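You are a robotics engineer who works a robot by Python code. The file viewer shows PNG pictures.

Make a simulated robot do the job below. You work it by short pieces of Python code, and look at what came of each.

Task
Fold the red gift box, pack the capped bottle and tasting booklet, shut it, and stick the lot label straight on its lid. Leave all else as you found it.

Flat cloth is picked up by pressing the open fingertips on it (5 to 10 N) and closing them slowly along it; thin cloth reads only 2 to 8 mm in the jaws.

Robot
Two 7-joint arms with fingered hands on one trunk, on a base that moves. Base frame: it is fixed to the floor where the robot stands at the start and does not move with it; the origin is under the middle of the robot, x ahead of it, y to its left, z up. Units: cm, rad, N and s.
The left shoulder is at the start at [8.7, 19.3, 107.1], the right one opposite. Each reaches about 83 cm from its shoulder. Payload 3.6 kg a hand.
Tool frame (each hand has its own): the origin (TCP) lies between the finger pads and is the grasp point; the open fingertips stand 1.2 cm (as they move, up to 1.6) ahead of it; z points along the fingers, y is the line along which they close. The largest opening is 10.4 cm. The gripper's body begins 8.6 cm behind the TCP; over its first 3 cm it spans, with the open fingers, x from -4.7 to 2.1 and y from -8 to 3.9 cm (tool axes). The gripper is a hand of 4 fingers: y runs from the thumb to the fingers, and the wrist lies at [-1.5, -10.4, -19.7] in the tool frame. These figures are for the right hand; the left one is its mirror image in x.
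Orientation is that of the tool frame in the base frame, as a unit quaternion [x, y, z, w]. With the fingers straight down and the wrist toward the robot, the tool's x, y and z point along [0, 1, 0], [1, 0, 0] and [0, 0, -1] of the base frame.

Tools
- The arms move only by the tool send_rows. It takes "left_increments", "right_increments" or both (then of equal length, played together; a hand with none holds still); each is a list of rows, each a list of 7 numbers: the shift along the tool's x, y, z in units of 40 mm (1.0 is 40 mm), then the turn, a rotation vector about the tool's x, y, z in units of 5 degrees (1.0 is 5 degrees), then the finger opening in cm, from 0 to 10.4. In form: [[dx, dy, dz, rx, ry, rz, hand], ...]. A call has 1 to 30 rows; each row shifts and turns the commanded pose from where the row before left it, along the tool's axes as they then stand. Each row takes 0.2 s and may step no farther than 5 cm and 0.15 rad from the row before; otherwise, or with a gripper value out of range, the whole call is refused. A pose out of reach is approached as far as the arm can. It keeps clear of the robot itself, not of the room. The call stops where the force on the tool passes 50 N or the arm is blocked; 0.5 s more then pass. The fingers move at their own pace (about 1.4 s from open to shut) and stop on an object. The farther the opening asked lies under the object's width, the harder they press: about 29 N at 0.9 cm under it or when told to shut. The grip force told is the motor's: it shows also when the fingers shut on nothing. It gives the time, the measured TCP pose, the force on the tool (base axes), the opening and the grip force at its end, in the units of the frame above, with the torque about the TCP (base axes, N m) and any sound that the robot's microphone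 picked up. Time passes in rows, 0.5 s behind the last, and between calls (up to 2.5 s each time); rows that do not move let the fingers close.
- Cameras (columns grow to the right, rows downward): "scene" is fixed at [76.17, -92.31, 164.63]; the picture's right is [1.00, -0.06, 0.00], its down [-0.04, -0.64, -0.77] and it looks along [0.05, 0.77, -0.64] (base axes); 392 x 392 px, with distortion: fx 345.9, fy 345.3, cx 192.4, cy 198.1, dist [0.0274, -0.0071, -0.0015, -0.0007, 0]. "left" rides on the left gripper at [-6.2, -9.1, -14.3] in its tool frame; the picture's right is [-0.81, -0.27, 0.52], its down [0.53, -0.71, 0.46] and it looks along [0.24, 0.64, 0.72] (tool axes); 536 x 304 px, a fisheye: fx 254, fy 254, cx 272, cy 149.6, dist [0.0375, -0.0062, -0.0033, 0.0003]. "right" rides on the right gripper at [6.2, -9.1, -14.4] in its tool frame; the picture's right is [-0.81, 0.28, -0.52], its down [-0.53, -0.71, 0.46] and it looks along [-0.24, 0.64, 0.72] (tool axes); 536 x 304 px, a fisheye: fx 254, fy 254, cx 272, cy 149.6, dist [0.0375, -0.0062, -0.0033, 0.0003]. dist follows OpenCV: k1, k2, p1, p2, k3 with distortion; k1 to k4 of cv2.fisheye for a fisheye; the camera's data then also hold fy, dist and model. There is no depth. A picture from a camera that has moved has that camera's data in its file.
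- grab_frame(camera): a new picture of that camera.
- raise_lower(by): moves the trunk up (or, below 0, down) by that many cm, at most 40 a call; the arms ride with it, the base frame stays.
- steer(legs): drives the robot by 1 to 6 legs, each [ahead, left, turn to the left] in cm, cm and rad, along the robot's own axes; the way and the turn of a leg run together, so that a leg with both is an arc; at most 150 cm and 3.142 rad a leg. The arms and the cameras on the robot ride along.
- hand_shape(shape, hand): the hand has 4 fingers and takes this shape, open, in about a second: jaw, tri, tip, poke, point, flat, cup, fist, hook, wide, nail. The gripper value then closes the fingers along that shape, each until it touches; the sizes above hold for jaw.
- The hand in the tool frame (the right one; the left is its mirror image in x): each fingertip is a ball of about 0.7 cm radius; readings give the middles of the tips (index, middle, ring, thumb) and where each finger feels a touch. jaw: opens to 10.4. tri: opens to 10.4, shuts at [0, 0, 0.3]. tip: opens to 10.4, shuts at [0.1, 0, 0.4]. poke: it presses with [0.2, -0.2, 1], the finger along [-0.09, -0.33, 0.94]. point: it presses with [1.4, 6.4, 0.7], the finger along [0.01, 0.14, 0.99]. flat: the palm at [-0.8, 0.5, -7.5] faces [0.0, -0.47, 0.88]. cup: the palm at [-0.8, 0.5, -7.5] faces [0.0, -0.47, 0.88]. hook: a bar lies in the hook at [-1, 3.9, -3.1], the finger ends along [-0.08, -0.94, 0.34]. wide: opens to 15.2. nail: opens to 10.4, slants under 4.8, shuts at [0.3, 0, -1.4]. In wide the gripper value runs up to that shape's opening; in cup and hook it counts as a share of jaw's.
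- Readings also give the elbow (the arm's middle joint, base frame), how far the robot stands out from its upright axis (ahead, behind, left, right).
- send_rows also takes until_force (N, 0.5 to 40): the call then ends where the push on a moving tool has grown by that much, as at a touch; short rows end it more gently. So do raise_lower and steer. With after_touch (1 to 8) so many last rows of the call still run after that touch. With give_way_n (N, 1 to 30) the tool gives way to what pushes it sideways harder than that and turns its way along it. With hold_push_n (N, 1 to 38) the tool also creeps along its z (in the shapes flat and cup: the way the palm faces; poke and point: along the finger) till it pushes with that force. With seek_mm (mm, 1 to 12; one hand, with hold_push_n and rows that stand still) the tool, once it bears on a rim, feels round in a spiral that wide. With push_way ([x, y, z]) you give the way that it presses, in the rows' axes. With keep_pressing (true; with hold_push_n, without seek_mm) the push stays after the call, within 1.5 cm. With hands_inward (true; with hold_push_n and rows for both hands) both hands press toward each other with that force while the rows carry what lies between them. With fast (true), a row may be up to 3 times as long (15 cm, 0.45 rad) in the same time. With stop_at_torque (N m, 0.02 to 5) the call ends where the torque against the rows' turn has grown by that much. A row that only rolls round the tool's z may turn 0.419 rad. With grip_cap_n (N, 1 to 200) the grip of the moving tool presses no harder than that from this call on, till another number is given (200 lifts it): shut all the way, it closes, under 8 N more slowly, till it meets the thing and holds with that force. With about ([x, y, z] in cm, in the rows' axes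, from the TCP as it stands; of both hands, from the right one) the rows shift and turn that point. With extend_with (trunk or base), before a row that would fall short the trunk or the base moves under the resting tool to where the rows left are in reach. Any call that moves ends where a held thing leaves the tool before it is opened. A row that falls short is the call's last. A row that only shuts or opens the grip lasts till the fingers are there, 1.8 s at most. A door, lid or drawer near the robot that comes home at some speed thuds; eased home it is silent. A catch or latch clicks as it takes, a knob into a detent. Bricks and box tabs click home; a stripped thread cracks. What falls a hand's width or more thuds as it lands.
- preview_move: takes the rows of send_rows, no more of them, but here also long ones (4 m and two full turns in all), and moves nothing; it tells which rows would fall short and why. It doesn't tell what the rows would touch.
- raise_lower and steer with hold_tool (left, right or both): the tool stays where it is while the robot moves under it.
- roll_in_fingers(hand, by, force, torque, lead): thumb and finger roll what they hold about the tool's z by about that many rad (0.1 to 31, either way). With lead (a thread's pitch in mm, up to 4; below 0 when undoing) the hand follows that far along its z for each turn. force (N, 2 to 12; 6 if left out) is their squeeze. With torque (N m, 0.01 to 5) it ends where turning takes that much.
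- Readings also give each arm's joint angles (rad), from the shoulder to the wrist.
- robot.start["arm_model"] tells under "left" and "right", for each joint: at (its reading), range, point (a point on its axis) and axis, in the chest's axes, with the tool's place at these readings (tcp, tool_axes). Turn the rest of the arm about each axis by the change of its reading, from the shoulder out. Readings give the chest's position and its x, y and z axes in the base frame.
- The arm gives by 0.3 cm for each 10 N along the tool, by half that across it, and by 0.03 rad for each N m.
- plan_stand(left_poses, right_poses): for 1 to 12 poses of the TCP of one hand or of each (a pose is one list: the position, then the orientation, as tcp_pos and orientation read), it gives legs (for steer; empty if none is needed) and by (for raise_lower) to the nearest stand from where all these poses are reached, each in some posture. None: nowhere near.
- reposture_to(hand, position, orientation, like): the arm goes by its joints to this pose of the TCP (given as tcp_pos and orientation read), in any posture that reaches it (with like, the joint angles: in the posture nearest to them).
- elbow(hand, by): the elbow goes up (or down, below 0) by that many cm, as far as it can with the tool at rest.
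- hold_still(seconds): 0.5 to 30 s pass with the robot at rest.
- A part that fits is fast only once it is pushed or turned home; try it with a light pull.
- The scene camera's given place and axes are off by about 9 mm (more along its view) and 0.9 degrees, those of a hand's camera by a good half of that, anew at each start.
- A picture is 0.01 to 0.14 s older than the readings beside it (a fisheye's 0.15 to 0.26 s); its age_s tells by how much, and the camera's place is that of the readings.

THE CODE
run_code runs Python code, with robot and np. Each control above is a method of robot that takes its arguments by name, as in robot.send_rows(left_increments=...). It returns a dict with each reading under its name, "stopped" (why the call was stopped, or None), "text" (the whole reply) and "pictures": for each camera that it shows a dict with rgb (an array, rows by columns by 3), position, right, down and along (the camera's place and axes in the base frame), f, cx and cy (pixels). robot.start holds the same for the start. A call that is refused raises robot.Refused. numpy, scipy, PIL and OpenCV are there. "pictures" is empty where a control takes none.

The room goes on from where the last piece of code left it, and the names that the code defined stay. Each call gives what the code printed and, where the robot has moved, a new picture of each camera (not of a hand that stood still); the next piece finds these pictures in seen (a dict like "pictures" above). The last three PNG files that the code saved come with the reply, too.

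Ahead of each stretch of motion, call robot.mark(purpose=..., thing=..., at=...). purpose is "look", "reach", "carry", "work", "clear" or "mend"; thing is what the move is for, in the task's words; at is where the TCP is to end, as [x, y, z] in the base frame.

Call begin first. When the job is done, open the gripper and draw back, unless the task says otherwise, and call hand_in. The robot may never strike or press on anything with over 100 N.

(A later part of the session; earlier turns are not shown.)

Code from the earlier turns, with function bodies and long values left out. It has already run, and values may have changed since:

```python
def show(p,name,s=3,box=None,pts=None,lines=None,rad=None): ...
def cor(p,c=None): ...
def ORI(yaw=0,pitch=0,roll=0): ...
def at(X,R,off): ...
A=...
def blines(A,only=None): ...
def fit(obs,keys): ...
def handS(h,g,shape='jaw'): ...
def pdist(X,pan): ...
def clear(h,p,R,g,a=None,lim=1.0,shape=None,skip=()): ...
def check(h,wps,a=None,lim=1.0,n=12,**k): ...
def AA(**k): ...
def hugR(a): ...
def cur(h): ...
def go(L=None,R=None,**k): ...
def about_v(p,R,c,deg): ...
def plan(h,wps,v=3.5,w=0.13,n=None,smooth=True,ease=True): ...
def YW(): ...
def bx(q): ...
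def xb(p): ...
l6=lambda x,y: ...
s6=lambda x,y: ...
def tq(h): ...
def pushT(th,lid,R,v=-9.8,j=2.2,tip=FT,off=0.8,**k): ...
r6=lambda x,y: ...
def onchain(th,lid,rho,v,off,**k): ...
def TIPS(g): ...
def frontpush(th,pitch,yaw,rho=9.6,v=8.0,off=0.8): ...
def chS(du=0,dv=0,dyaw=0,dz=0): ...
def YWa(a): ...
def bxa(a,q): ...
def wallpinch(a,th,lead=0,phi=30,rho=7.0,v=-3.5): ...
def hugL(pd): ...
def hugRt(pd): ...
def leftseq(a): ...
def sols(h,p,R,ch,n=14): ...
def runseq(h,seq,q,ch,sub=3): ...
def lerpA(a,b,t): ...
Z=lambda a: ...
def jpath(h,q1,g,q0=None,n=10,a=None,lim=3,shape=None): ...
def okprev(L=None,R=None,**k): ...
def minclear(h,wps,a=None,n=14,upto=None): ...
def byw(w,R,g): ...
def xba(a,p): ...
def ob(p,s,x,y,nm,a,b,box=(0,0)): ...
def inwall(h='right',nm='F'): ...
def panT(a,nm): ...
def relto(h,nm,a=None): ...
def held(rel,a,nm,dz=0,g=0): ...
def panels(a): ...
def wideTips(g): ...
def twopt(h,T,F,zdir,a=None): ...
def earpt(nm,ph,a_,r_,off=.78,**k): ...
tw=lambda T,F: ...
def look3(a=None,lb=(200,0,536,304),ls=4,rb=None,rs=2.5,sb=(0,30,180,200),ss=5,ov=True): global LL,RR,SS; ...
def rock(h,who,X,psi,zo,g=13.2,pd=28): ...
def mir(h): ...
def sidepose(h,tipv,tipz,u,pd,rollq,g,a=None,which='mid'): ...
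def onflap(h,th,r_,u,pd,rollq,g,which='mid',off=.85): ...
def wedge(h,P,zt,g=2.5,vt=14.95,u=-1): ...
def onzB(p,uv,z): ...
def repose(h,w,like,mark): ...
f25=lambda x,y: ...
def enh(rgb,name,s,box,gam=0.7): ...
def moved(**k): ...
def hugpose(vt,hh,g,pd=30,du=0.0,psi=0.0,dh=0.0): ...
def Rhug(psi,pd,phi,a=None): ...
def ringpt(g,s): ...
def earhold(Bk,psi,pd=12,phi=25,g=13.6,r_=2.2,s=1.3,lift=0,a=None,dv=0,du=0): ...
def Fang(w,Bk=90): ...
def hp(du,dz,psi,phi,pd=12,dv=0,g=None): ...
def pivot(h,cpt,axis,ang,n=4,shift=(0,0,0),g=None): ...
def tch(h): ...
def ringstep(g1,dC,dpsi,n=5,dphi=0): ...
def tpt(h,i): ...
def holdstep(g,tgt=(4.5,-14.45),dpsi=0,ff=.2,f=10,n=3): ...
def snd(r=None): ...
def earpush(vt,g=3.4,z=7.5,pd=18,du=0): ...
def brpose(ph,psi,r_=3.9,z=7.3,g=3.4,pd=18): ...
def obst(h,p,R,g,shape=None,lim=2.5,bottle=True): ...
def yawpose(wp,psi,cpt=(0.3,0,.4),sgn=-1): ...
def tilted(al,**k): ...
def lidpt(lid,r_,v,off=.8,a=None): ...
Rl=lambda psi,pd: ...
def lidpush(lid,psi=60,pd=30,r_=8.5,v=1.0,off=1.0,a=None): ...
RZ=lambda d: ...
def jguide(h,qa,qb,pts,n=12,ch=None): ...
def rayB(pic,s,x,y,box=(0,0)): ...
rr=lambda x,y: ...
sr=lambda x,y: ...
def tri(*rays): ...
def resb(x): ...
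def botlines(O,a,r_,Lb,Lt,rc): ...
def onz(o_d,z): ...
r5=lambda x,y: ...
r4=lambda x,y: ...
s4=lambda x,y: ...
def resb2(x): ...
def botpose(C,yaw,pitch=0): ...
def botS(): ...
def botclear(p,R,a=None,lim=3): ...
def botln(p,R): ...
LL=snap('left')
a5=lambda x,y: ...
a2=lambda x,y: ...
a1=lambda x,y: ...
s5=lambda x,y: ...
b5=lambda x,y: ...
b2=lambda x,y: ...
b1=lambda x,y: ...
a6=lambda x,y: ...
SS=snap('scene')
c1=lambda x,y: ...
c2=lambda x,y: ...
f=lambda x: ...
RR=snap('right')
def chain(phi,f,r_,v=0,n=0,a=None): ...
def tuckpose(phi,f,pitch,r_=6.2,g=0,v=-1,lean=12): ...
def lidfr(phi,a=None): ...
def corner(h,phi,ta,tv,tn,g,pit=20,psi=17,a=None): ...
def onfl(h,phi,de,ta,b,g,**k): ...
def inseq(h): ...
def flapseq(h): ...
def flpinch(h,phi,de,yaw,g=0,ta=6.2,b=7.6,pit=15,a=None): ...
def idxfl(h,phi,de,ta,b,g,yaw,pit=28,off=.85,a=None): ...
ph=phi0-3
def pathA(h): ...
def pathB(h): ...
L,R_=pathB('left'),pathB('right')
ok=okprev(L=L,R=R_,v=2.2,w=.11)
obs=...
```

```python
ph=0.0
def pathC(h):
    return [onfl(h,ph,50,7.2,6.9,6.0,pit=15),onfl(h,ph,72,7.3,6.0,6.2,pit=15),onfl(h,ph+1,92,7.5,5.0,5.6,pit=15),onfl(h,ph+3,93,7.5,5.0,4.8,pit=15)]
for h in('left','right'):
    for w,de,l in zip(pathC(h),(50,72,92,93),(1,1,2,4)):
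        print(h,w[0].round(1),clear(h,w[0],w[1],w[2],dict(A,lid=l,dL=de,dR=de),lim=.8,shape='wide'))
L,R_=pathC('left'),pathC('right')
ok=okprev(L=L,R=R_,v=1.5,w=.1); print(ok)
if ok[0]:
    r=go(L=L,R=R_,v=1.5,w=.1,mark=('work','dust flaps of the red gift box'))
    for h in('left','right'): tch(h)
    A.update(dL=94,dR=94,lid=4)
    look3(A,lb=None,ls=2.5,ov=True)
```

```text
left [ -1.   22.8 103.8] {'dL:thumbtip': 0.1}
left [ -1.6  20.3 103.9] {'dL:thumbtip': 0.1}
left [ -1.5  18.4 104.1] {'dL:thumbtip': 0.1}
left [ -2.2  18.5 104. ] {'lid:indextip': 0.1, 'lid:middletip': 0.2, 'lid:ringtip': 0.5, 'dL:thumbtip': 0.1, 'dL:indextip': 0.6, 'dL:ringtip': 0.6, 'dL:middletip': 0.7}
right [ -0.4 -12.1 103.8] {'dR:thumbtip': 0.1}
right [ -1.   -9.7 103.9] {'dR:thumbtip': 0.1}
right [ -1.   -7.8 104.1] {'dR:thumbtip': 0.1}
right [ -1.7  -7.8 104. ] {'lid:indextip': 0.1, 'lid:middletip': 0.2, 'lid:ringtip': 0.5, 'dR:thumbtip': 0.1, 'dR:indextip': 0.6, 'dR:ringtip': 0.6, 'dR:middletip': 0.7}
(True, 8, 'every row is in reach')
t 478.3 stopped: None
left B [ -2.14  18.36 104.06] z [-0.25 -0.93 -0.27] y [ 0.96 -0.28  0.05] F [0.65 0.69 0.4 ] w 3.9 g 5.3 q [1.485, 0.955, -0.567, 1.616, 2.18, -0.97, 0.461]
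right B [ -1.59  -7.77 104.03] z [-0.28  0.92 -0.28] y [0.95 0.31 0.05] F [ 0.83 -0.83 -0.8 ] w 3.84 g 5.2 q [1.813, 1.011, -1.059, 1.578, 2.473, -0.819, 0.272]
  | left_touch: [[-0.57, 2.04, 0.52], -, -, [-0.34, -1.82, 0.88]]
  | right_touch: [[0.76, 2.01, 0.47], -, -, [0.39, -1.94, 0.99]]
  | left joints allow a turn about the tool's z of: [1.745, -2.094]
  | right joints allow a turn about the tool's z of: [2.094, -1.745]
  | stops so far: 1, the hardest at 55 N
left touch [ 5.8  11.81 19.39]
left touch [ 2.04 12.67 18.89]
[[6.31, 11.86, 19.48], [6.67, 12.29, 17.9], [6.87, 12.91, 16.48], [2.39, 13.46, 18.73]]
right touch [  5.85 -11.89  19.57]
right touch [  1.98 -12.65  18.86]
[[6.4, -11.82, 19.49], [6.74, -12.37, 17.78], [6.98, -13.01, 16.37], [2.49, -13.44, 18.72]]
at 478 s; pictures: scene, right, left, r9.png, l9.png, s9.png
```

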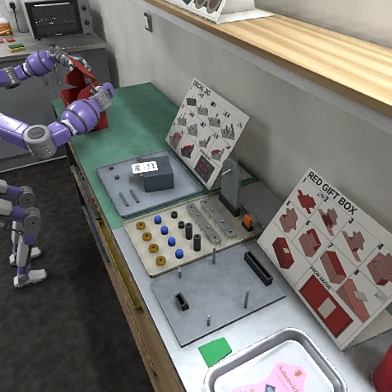

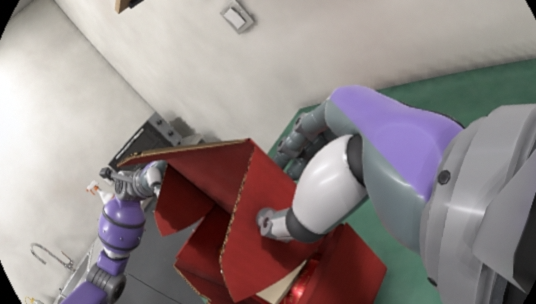

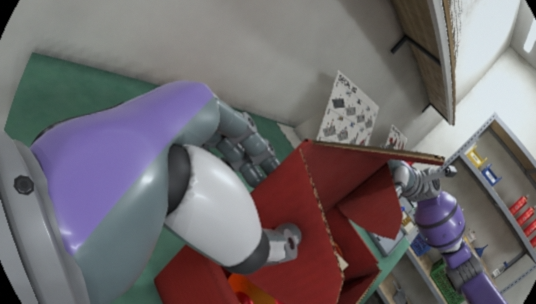

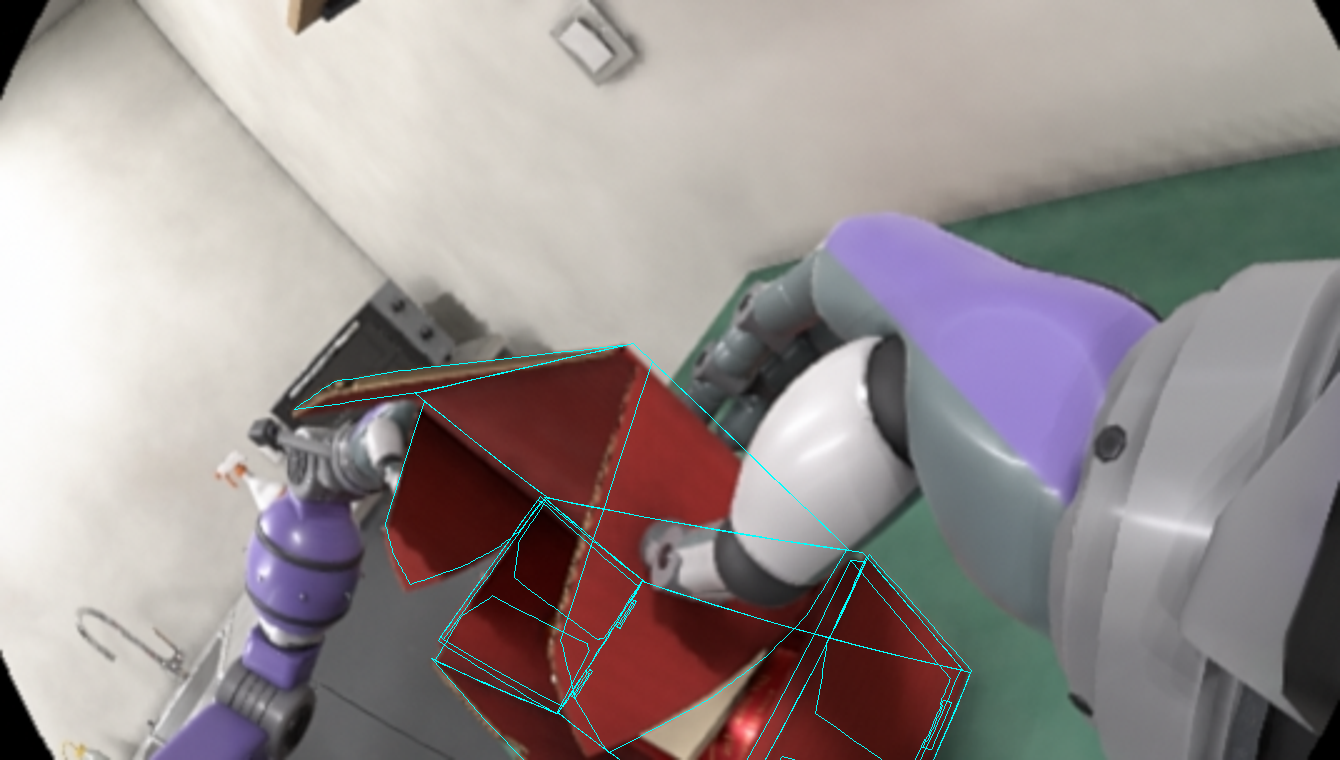

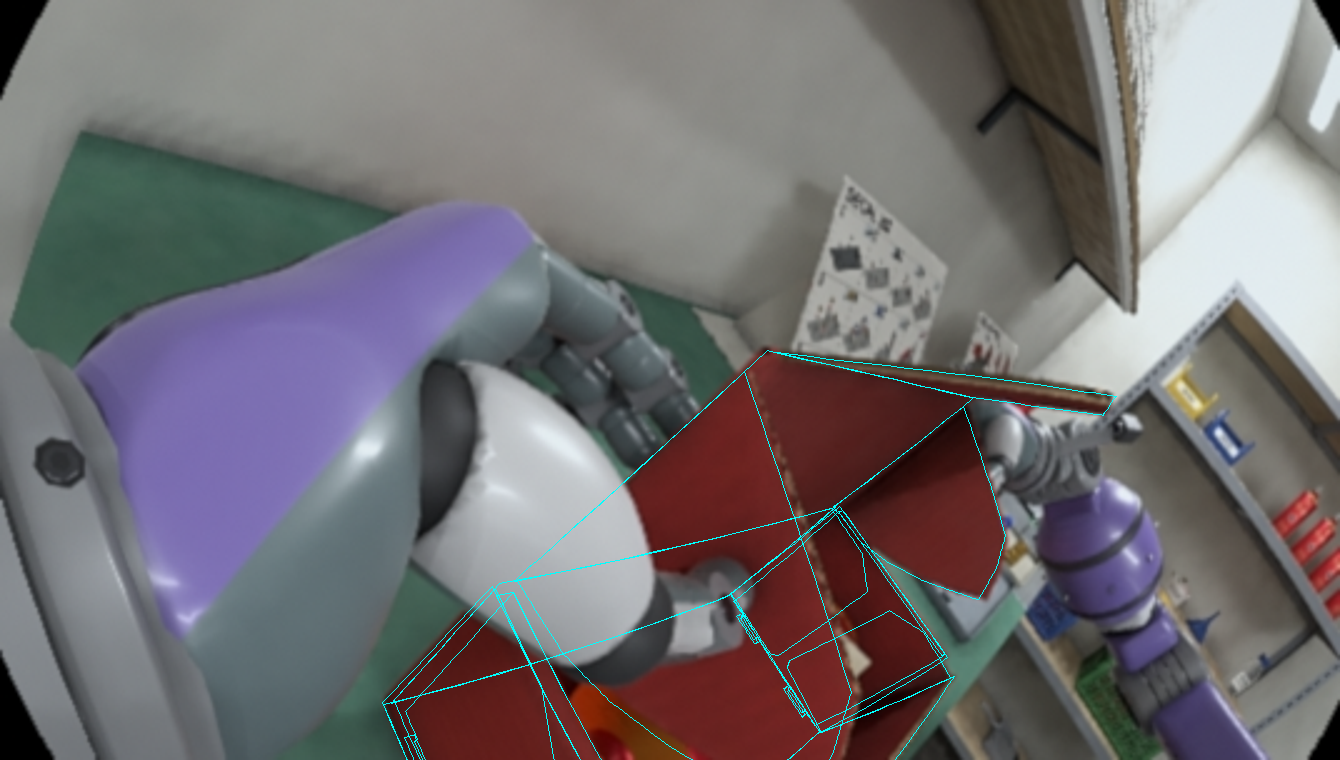

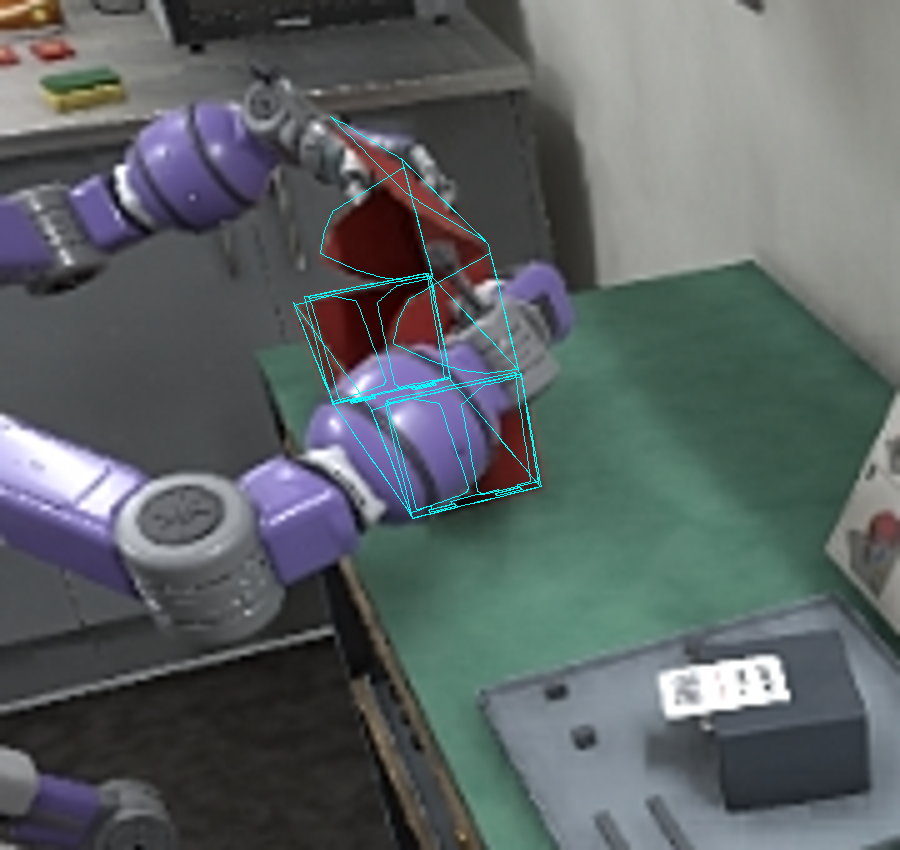

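```python
def idxlid(h,phi,ta,tv,g,psi,pit=15,off=.8,a=None):
    a=a or A; s=1 if h=='left' else -1; H,d,n=lidfr(phi,a); V=np.array([0,s,0.]); R=corner(h,phi,0,0,0,1,pit=pit,psi=psi,a=a)[1]
    tp=wideTips(g)[0].copy(); tp[0]*=-s
    return (at(bxa(a,H+ta*d+tv*V+off*n),R,tp),R,g)
def pathD(h):
    return [onfl(h,p,93,7.5,5.0,4.8,pit=15) for p in(12,21,29)]+[idxlid(h,39,8.2,11.8,5.2,27),idxlid(h,47,8.4,11.8,5.5,38)]
from scipy.optimize import brentq
def strad(phi,f,r_,g=6.0,v=0.,up=0,a=None,o1=.85,o2=.85):
    "right hand from above: thumb on the tuck at r_, fingers on the lid"
    a=a or A; T=chain(phi,f,r_,v,o1,a); H,d,n=lidfr(phi,a); D=g+1.44
    Fp=lambda t:bxa(a,H+t*d+o2*n+np.array([0,v,0]))
    t=brentq(lambda t:np.linalg.norm(Fp(t)-T)-D,0,11.9); y=YWa(a).inv().apply(Fp(t)-T); pit=np.degrees(np.arctan2(y[2],y[0]))
    R=ORI(a['yaw'],pit); return (at(T,R,wideTips(g)[3])+np.array([0,0,up]),R,g),t,pit
for h in('left','right'):
    for w,l in zip(pathD(h),(14,23,31,39,47)):
        print(h,w[0].round(1),clear(h,w[0],w[1],w[2],dict(A,lid=l+1,dL=90,dR=90),lim=.9,shape='wide'))
print(okprev(L=pathD('left'),R=pathD('right'),v=1.2,w=.08))
for phi,f,r_ in((48,46,4.6),(48,65,4.8),(48,85,5.1),(49,103,5.3),(54,103,5.3),(59,100,5.0)):
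    w,t,pit=strad(phi,f,r_); print(phi,f,w[0].round(1),'a %.1f pit %.0f'%(t,pit),'tip',xba(A,chain(phi,f,8)).round(1),clear('right',w[0],w[1],w[2],dict(A,lid=phi+1,tuck=f,dL=90,dR=90),lim=1.2,shape='wide'))
print([(j['range']) for j in robot.start['arm_model']['right']['joints']] if 'joints' in robot.start['arm_model']['right'] else robot.start['arm_model']['right'].keys())
```

```text
left [ -3.3  18.4 103.5] {'lid:indextip': 0.4, 'lid:middletip': 0.4, 'lid:ringtip': 0.7, 'dL:thumbtip': -0.1, 'dL:ringtip': 0.7, 'dL:middletip': 0.8, 'dL:indextip': 0.8}
left [ -4.4  18.4 102.9] {'lid:indextip': 0.4, 'lid:middletip': 0.4, 'lid:ringtip': 0.7, 'dL:thumbtip': -0.1, 'dL:ringtip': 0.7, 'dL:middletip': 0.8, 'dL:indextip': 0.8}
left [ -5.2  18.4 102.2] {'lid:indextip': 0.4, 'lid:middletip': 0.4, 'lid:ringtip': 0.7, 'dL:thumbtip': -0.1, 'dL:ringtip': 0.7, 'dL:middletip': 0.8, 'dL:indextip': 0.8}
left [ -6.2  19.1 101.3] {'lid:indextip': 0.0, 'lid:middletip': 0.2, 'lid:ringtip': 0.7, 'dL:indextip': 0.6, 'dL:middletip': 0.6, 'dL:ringtip': 0.7}
left [ -6.7  19.6 100.8] {'lid:indextip': 0.0, 'lid:middletip': 0.3, 'lid:ringtip': 0.9, 'dL:middletip': 0.7, 'dL:indextip': 0.7}
right [ -2.8  -7.8 103.5] {'lid:indextip': 0.4, 'lid:middletip': 0.4, 'lid:ringtip': 0.7, 'dR:thumbtip': -0.1, 'dR:ringtip': 0.7, 'dR:middletip': 0.8, 'dR:indextip': 0.8}
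right [ -3.9  -7.8 102.9] {'lid:indextip': 0.4, 'lid:middletip': 0.4, 'lid:ringtip': 0.7, 'dR:thumbtip': -0.1, 'dR:ringtip': 0.7, 'dR:middletip': 0.8, 'dR:indextip': 0.8}
right [ -4.7  -7.9 102.2] {'lid:indextip': 0.4, 'lid:middletip': 0.4, 'lid:ringtip': 0.7, 'dR:thumbtip': -0.1, 'dR:ringtip': 0.7, 'dR:middletip': 0.8, 'dR:indextip': 0.8}
right [ -5.7  -8.6 101.3] {'lid:indextip': 0.0, 'lid:middletip': 0.2, 'lid:ringtip': 0.7, 'dR:indextip': 0.6, 'dR:middletip': 0.6, 'dR:ringtip': 0.7}
right [ -6.2  -9.1 100.8] {'lid:indextip': 0.0, 'lid:middletip': 0.3, 'lid:ringtip': 0.9, 'dR:middletip': 0.7, 'dR:indextip': 0.7}
(True, 14, 'every row is in reach')
48 46 [ -9.4   5.2 104.5] a 9.2 pit -13 tip [-10.4   0.   18.8] {'lid:middletip': 0.0, 'lid:indextip': 0.1, 'lid:ringtip': 0.4, 'tuck:thumbtip': 0.2}
48 65 [ -9.4   5.2 103.6] a 9.0 pit -1 tip [-9.8  0.  16.2] {'lid:middletip': 0.0, 'lid:indextip': 0.0, 'lid:ringtip': 0.4, 'tuck:thumbtip': 0.2}
48 85 [ -9.1   5.2 102.6] a 8.6 pit 10 tip [-8.3  0.  13.9] {'lid:middletip': 0.0, 'lid:indextip': 0.0, 'lid:ringtip': 0.4, 'tuck:thumbtip': 0.2}
49 103 [ -8.3   5.2 101.4] a 7.4 pit 16 tip [-6.3  0.  12.1] {'lid:middletip': 0.0, 'lid:indextip': 0.0, 'lid:ringtip': 0.3, 'tuck:thumbtip': 0.2}
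54 103 [ -8.7   5.2 100.6] a 7.4 pit 21 tip [-6.4 -0.  11. ] {'lid:middletip': 0.0, 'lid:indextip': 0.0, 'lid:ringtip': 0.3, 'tuck:thumbtip': 0.2}
59 100 [ -9.    5.2 100. ] a 7.4 pit 22 tip [-6.7 -0.  10. ] {'lid:middletip': 0.0, 'lid:indextip': 0.0, 'lid:ringtip': 0.3, 'tuck:thumbtip': 0.2}
dict_keys(['at', 'range', 'point', 'axis', 'slides', 'tcp', 'tool_axes'])
at 478 s; pictures: scene
```

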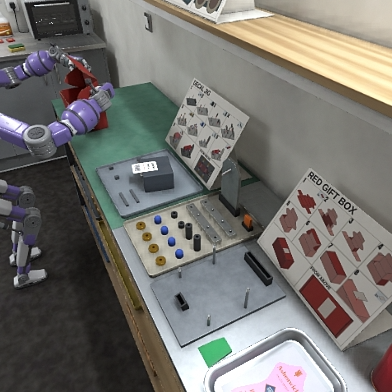

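```python
L,R_=pathD('left')[:3],pathD('right')[:3]
ok=okprev(L=L,R=R_,v=1.0,w=.08); print(ok)
if ok[0]:
    r=go(L=L,R=R_,v=1.0,w=.08,mark=('work','lid of the red gift box'))
    for h in('left','right'): tch(h)
    A.update(dL=98,dR=98,lid=31.5)
    look3(A,lb=None,ls=2.5,ov=True)
```

```text
(True, 8, 'every row is in reach')
t 480.4 stopped: None
left B [ -5.31  18.56 102.15] z [-0.1  -0.93 -0.36] y [ 0.84 -0.27  0.47] F [2.91 1.73 1.4 ] w 3.58 g 0.6 q [1.166, 0.958, -0.321, 1.794, 2.255, -0.815, -0.047]
right B [ -4.86  -7.9  102.32] z [-0.14  0.92 -0.36] y [0.83 0.3  0.46] F [2.14 0.32 1.8 ] w 3.33 g 0.4 q [1.422, 1.038, -0.702, 1.763, 2.498, -0.695, -0.213]
  | left_touch: [[-0.61, 1.97, 0.62], [1.02, 2.02, 0.57], -, [-0.29, -2.92, 1.13]]
  | right_touch: [[0.76, 1.93, 0.64], [-1.0, 1.82, 0.61], -, [0.31, -2.76, 1.2]]
  | left joints allow a turn about the tool's z of: [1.745, -3.142]
  | right joints allow a turn about the tool's z of: [3.142, -1.745]
  | stops so far: 1, the hardest at 55 N
left touch [ 2.15 11.99 18.16]
left touch [ 3.07 12.42 16.89]
left touch [-1.83 13.03 15.45]
[[2.73, 12.06, 18.52], [3.51, 12.48, 17.08], [4.49, 13.18, 16.05], [-1.22, 13.8, 15.67]]
right touch [  2.02 -11.84  18.43]
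right touch [  2.86 -12.33  16.96]
right touch [ -1.75 -12.79  15.7 ]
[[2.64, -11.91, 18.69], [3.44, -12.39, 17.29], [4.35, -13.18, 15.94], [-1.11, -13.61, 15.82]]
at 480 s; pictures: scene, right, left, r9.png, l9.png, s9.png
```

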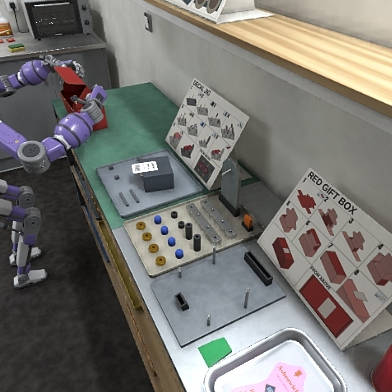

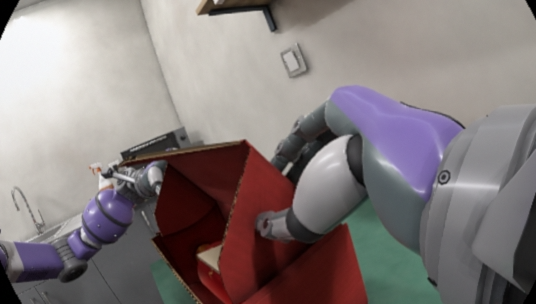

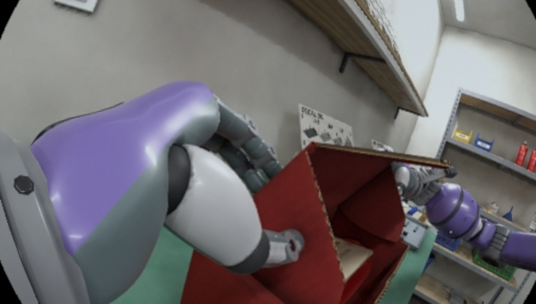

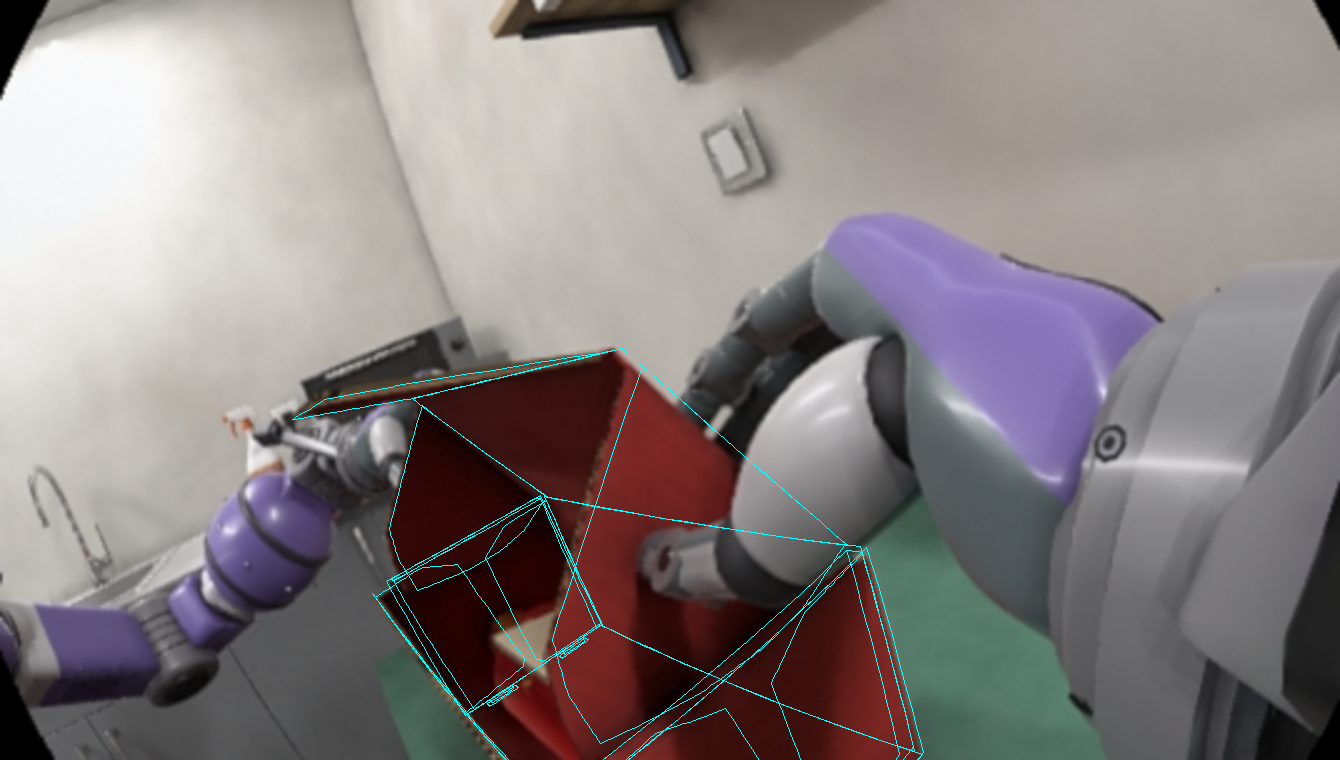

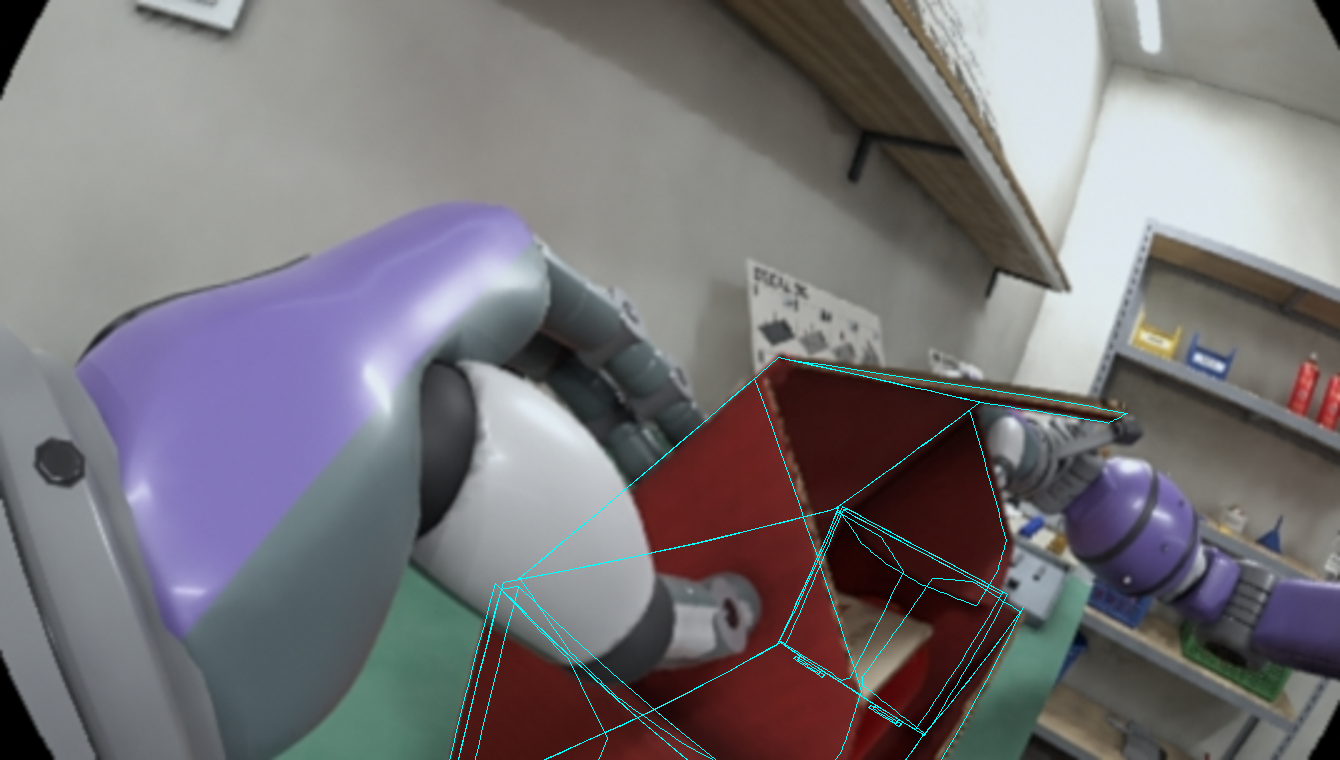

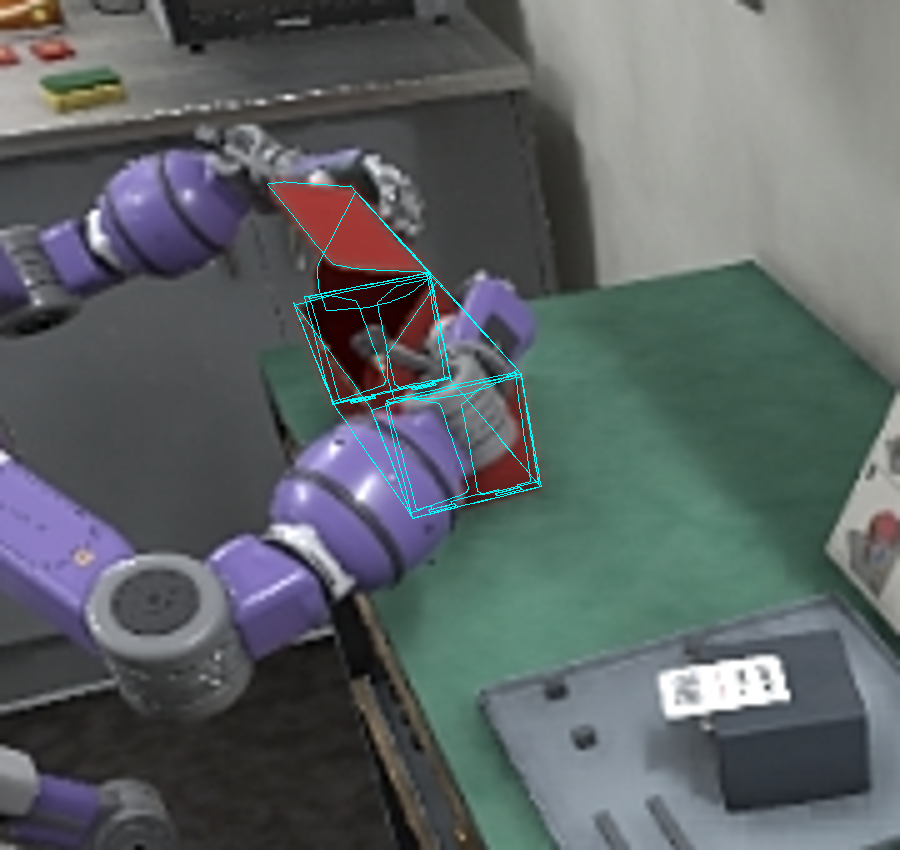

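```python
def bright(p,gm=.55):
    q=dict(p); q['rgb']=(255*(p['rgb']/255.)**gm).astype(np.uint8); return q
show(bright(RR),'r9.png',s=5,box=(130,120,390,304)); show(bright(LL),'l9.png',s=5,box=(170,120,440,304)); show(bright(SS),'s9.png',s=10,box=(40,55,120,140))
```

```text
at 480 s; pictures: r9.png, l9.png, s9.png
```

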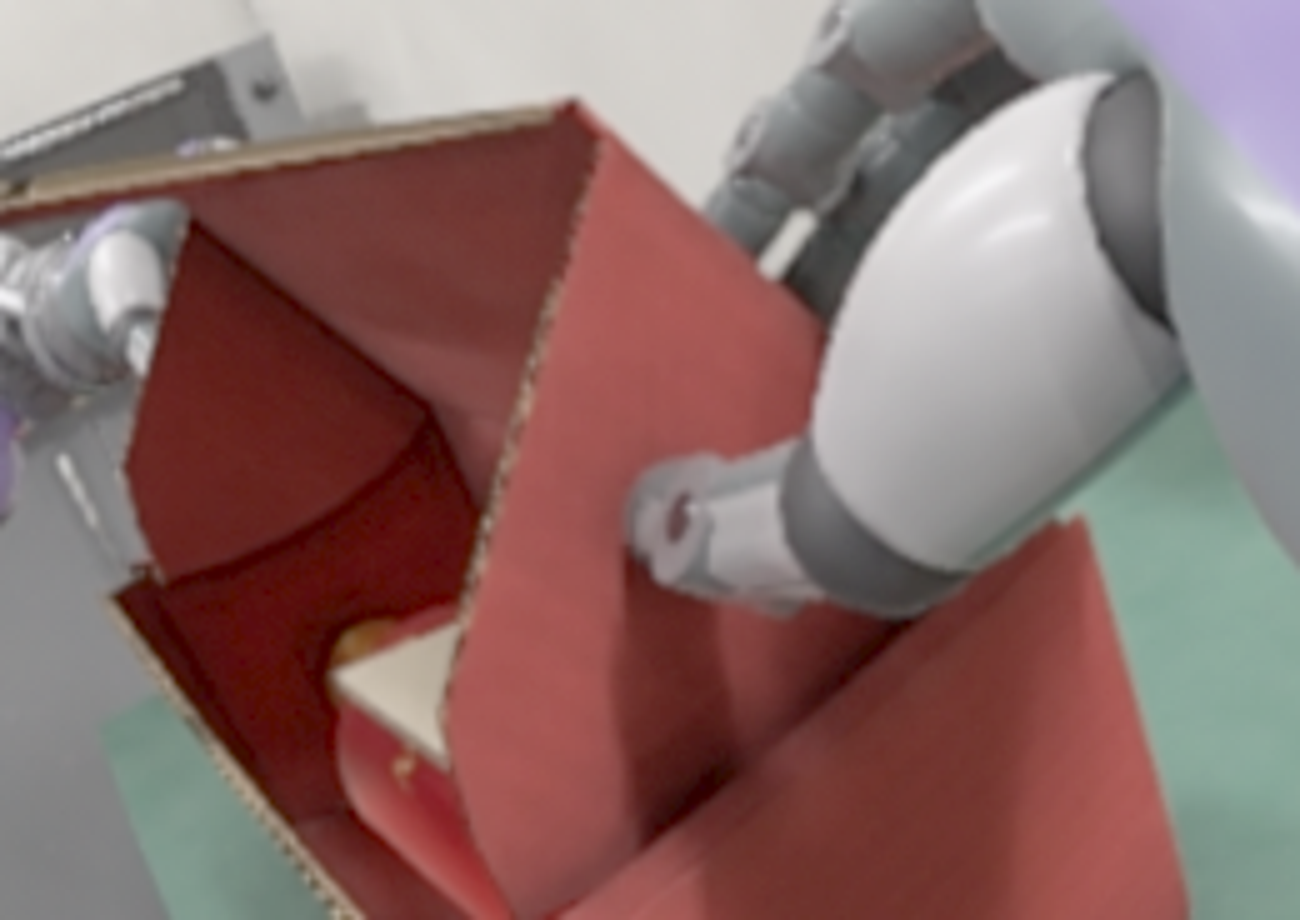

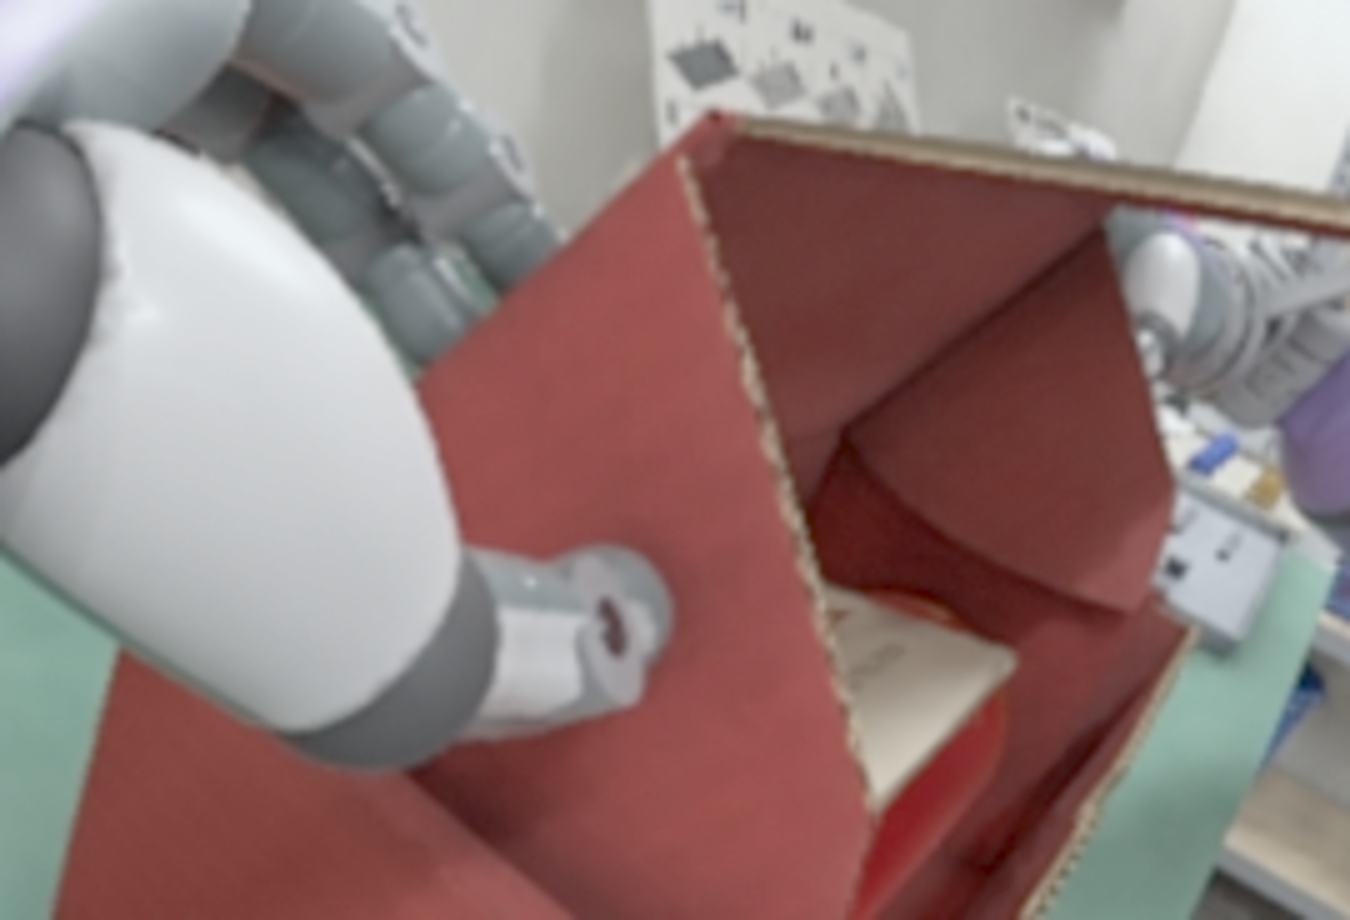

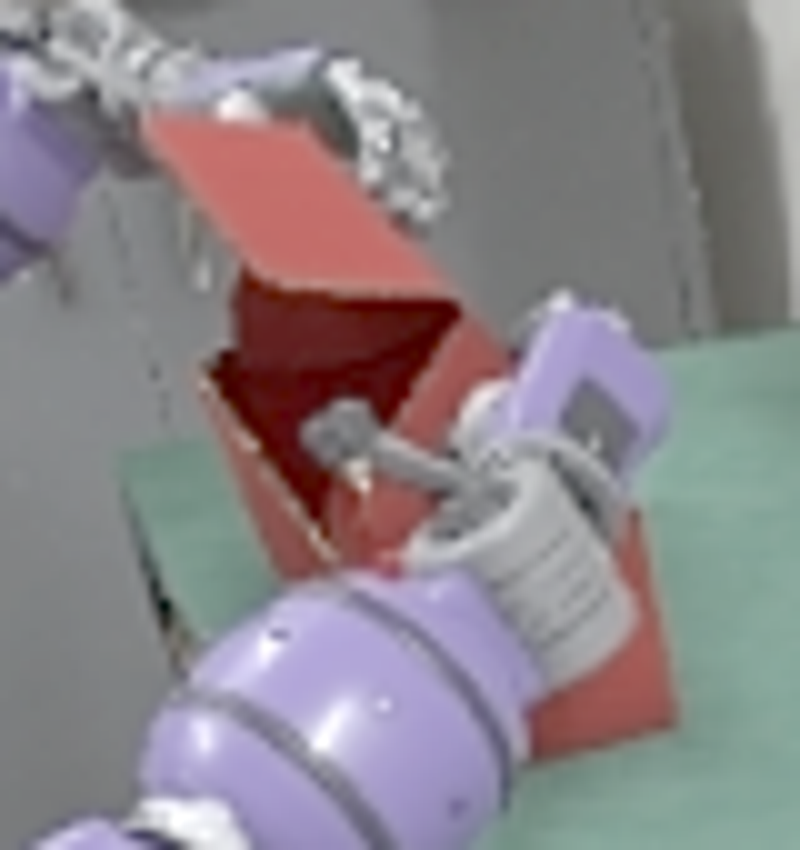

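```python
def pathD2(h): return [onfl(h,35,91,7.5,5.0,4.8,pit=15),idxlid(h,42,8.2,11.8,5.2,27,off=.7),idxlid(h,47,8.4,11.8,5.5,38,off=.7)]
L,R_=pathD2('left'),pathD2('right')
ok=okprev(L=L,R=R_,v=1.0,w=.08); print(ok)
if ok[0]:
    r=go(L=L,R=R_,v=1.0,w=.08,mark=('work','lid of the red gift box'))
    for h in('left','right'): tch(h)
    A.update(dL=89,dR=89,lid=48)
    look3(A,lb=None,ls=2.5,ov=True)
```

```text
(True, 9, 'every row is in reach')
t 482.6 stopped: None
left B [ -6.71  19.4  100.58] z [-0.2  -0.77 -0.61] y [ 0.55 -0.6   0.58] F [ 1.26 -0.37  1.8 ] w 5.51 g 0.1 q [1.353, 0.878, -0.363, 1.613, 2.246, -1.222, -0.41]
right B [ -6.18  -9.08 100.65] z [-0.23  0.76 -0.61] y [0.52 0.63 0.58] F [1.55 0.71 1.4 ] w 5.55 g 0.0 q [1.539, 0.915, -0.667, 1.559, 2.405, -1.14, -0.531]
  | left_touch: [[-0.67, 3.21, 0.72], -, -, -]
  | right_touch: [[0.8, 3.16, 0.7], -, -, -]
  | left joints allow a turn about the tool's z of: [1.222, -3.491]
  | right joints allow a turn about the tool's z of: [3.316, -1.222]
  | stops so far: 1, the hardest at 55 N
left touch [ 0.56 11.5  17.19]
[[0.9, 11.54, 17.56], [2.25, 12.01, 16.51], [3.53, 12.68, 15.93], [-2.49, 15.99, 13.16]]
right touch [  0.42 -11.69  17.31]
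[[0.84, -11.69, 17.61], [2.16, -12.1, 16.56], [3.64, -12.78, 15.93], [-2.35, -16.28, 13.31]]
at 483 s; pictures: scene, right, left, r9.png, l9.png, s9.png
```

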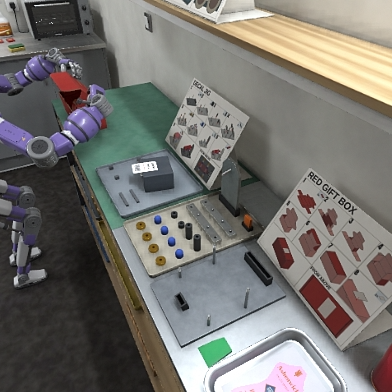

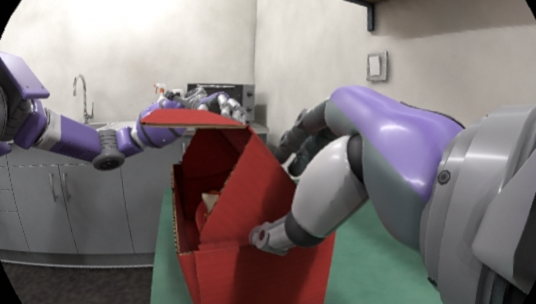

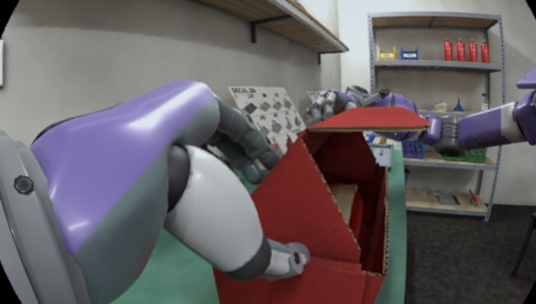

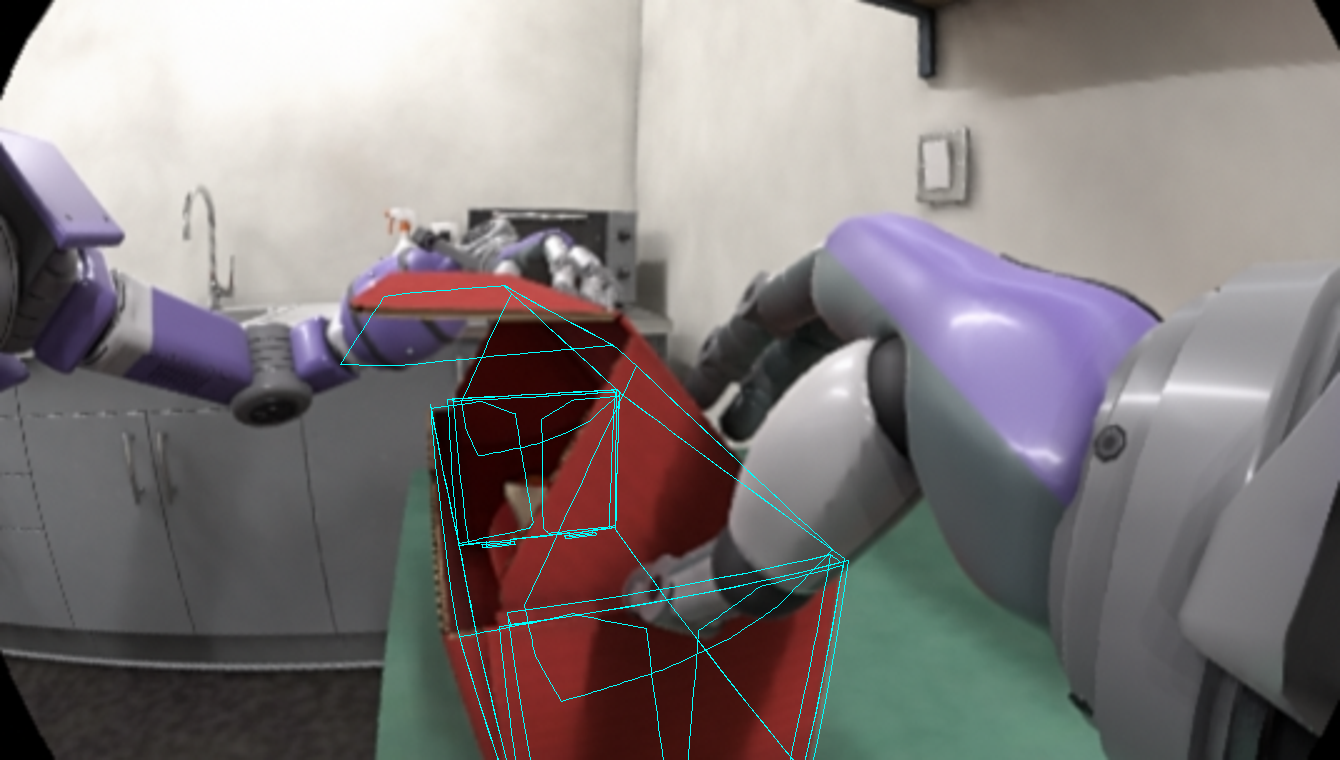

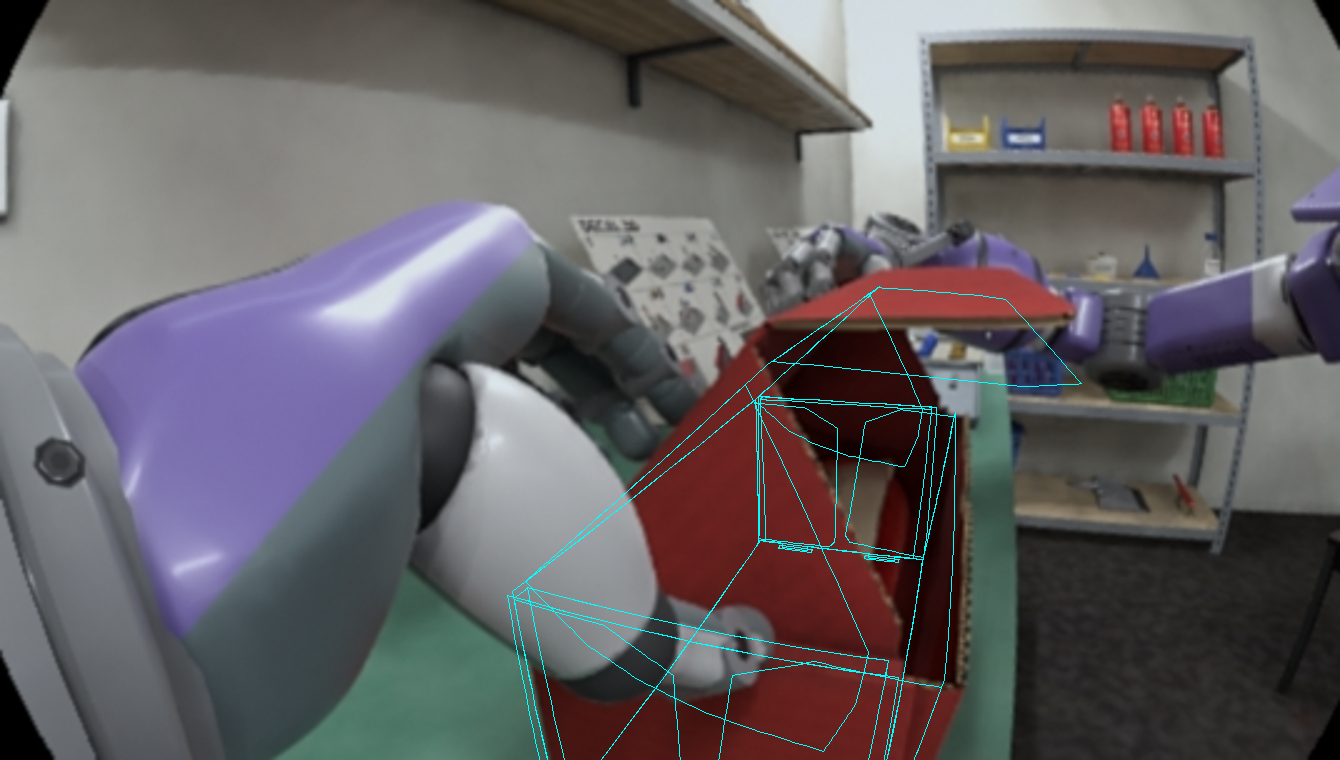

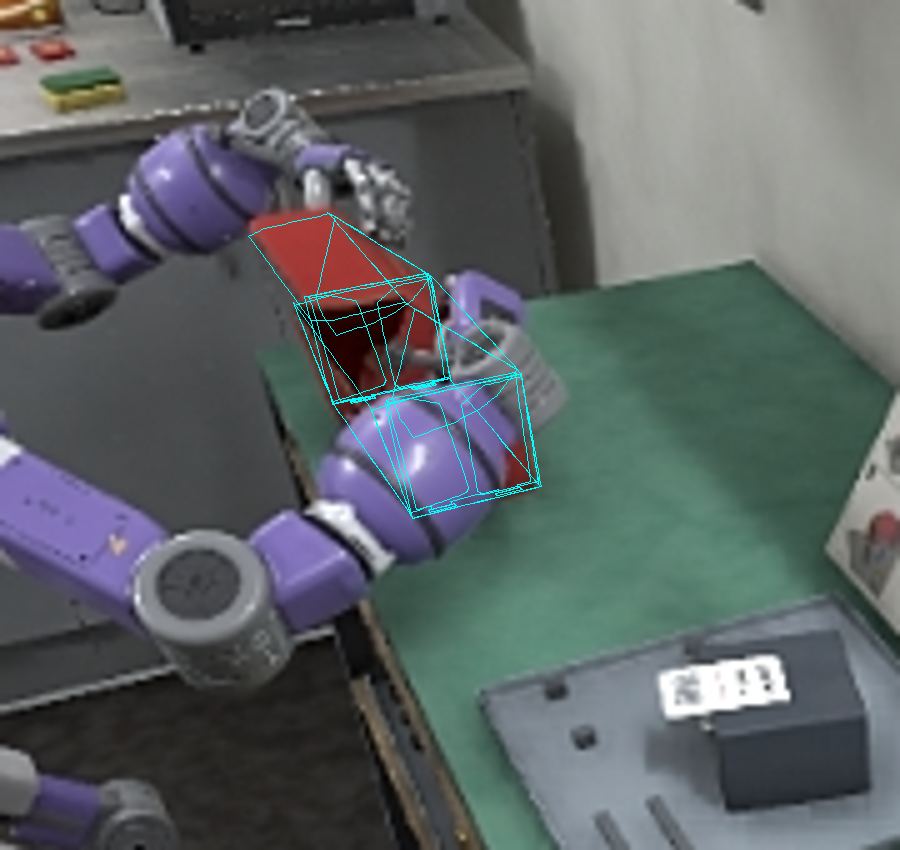

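```python
obs=[ob(RR,2.5,620,315,'lid',-13.18,11.9),ob(RR,2.5,497,273,'lid',13.18,11.9),ob(RR,2.5,442,634,'F',-13.8,11.35),ob(RR,2.5,428,410,'F',13.8,11.35),ob(RR,2.5,487,632,'oR',-6.3,11.45),ob(RR,2.5,349,304,'tuck',-12.1,7.8),
     ob(LL,2.5,766,322,'lid',13.18,11.9),ob(LL,2.5,882,268,'lid',-13.18,11.9),ob(LL,2.5,965,685,'F',13.8,11.35),ob(LL,2.5,968,420,'F',-13.8,11.35),ob(LL,2.5,1076,313,'tuck',12.1,7.8),ob(LL,2.5,922,680,'oL',-6.3,11.45)]
fit(obs,['du','dv','yaw','lid','tuck','F'])
ln=blines(A); show(bright(cor(RR)),'r9.png',s=5,box=(130,90,390,304),lines=ln); show(bright(cor(LL)),'l9.png',s=5,box=(190,90,450,304),lines=ln); show(cor(SS),'s9.png',s=5,box=(0,30,180,200),lines=ln)
```

```text
{'du': -6.7, 'dv': 5.17, 'yaw': 1.11, 'lid': 42.09, 'tuck': 44.97, 'F': 84.14} res [ 2.   1.6  3.4 -0.  -0.6 -0.9 -2.1 -2.2 -4.3 -0.5 -0.4 -0.4 -1.3  3.4 -2.2  2.2 -0.1 -2.3 -2.1 -3.1  0.1  0.3  1.6 -0.3]
at 483 s; pictures: r9.png, l9.png, s9.png
```

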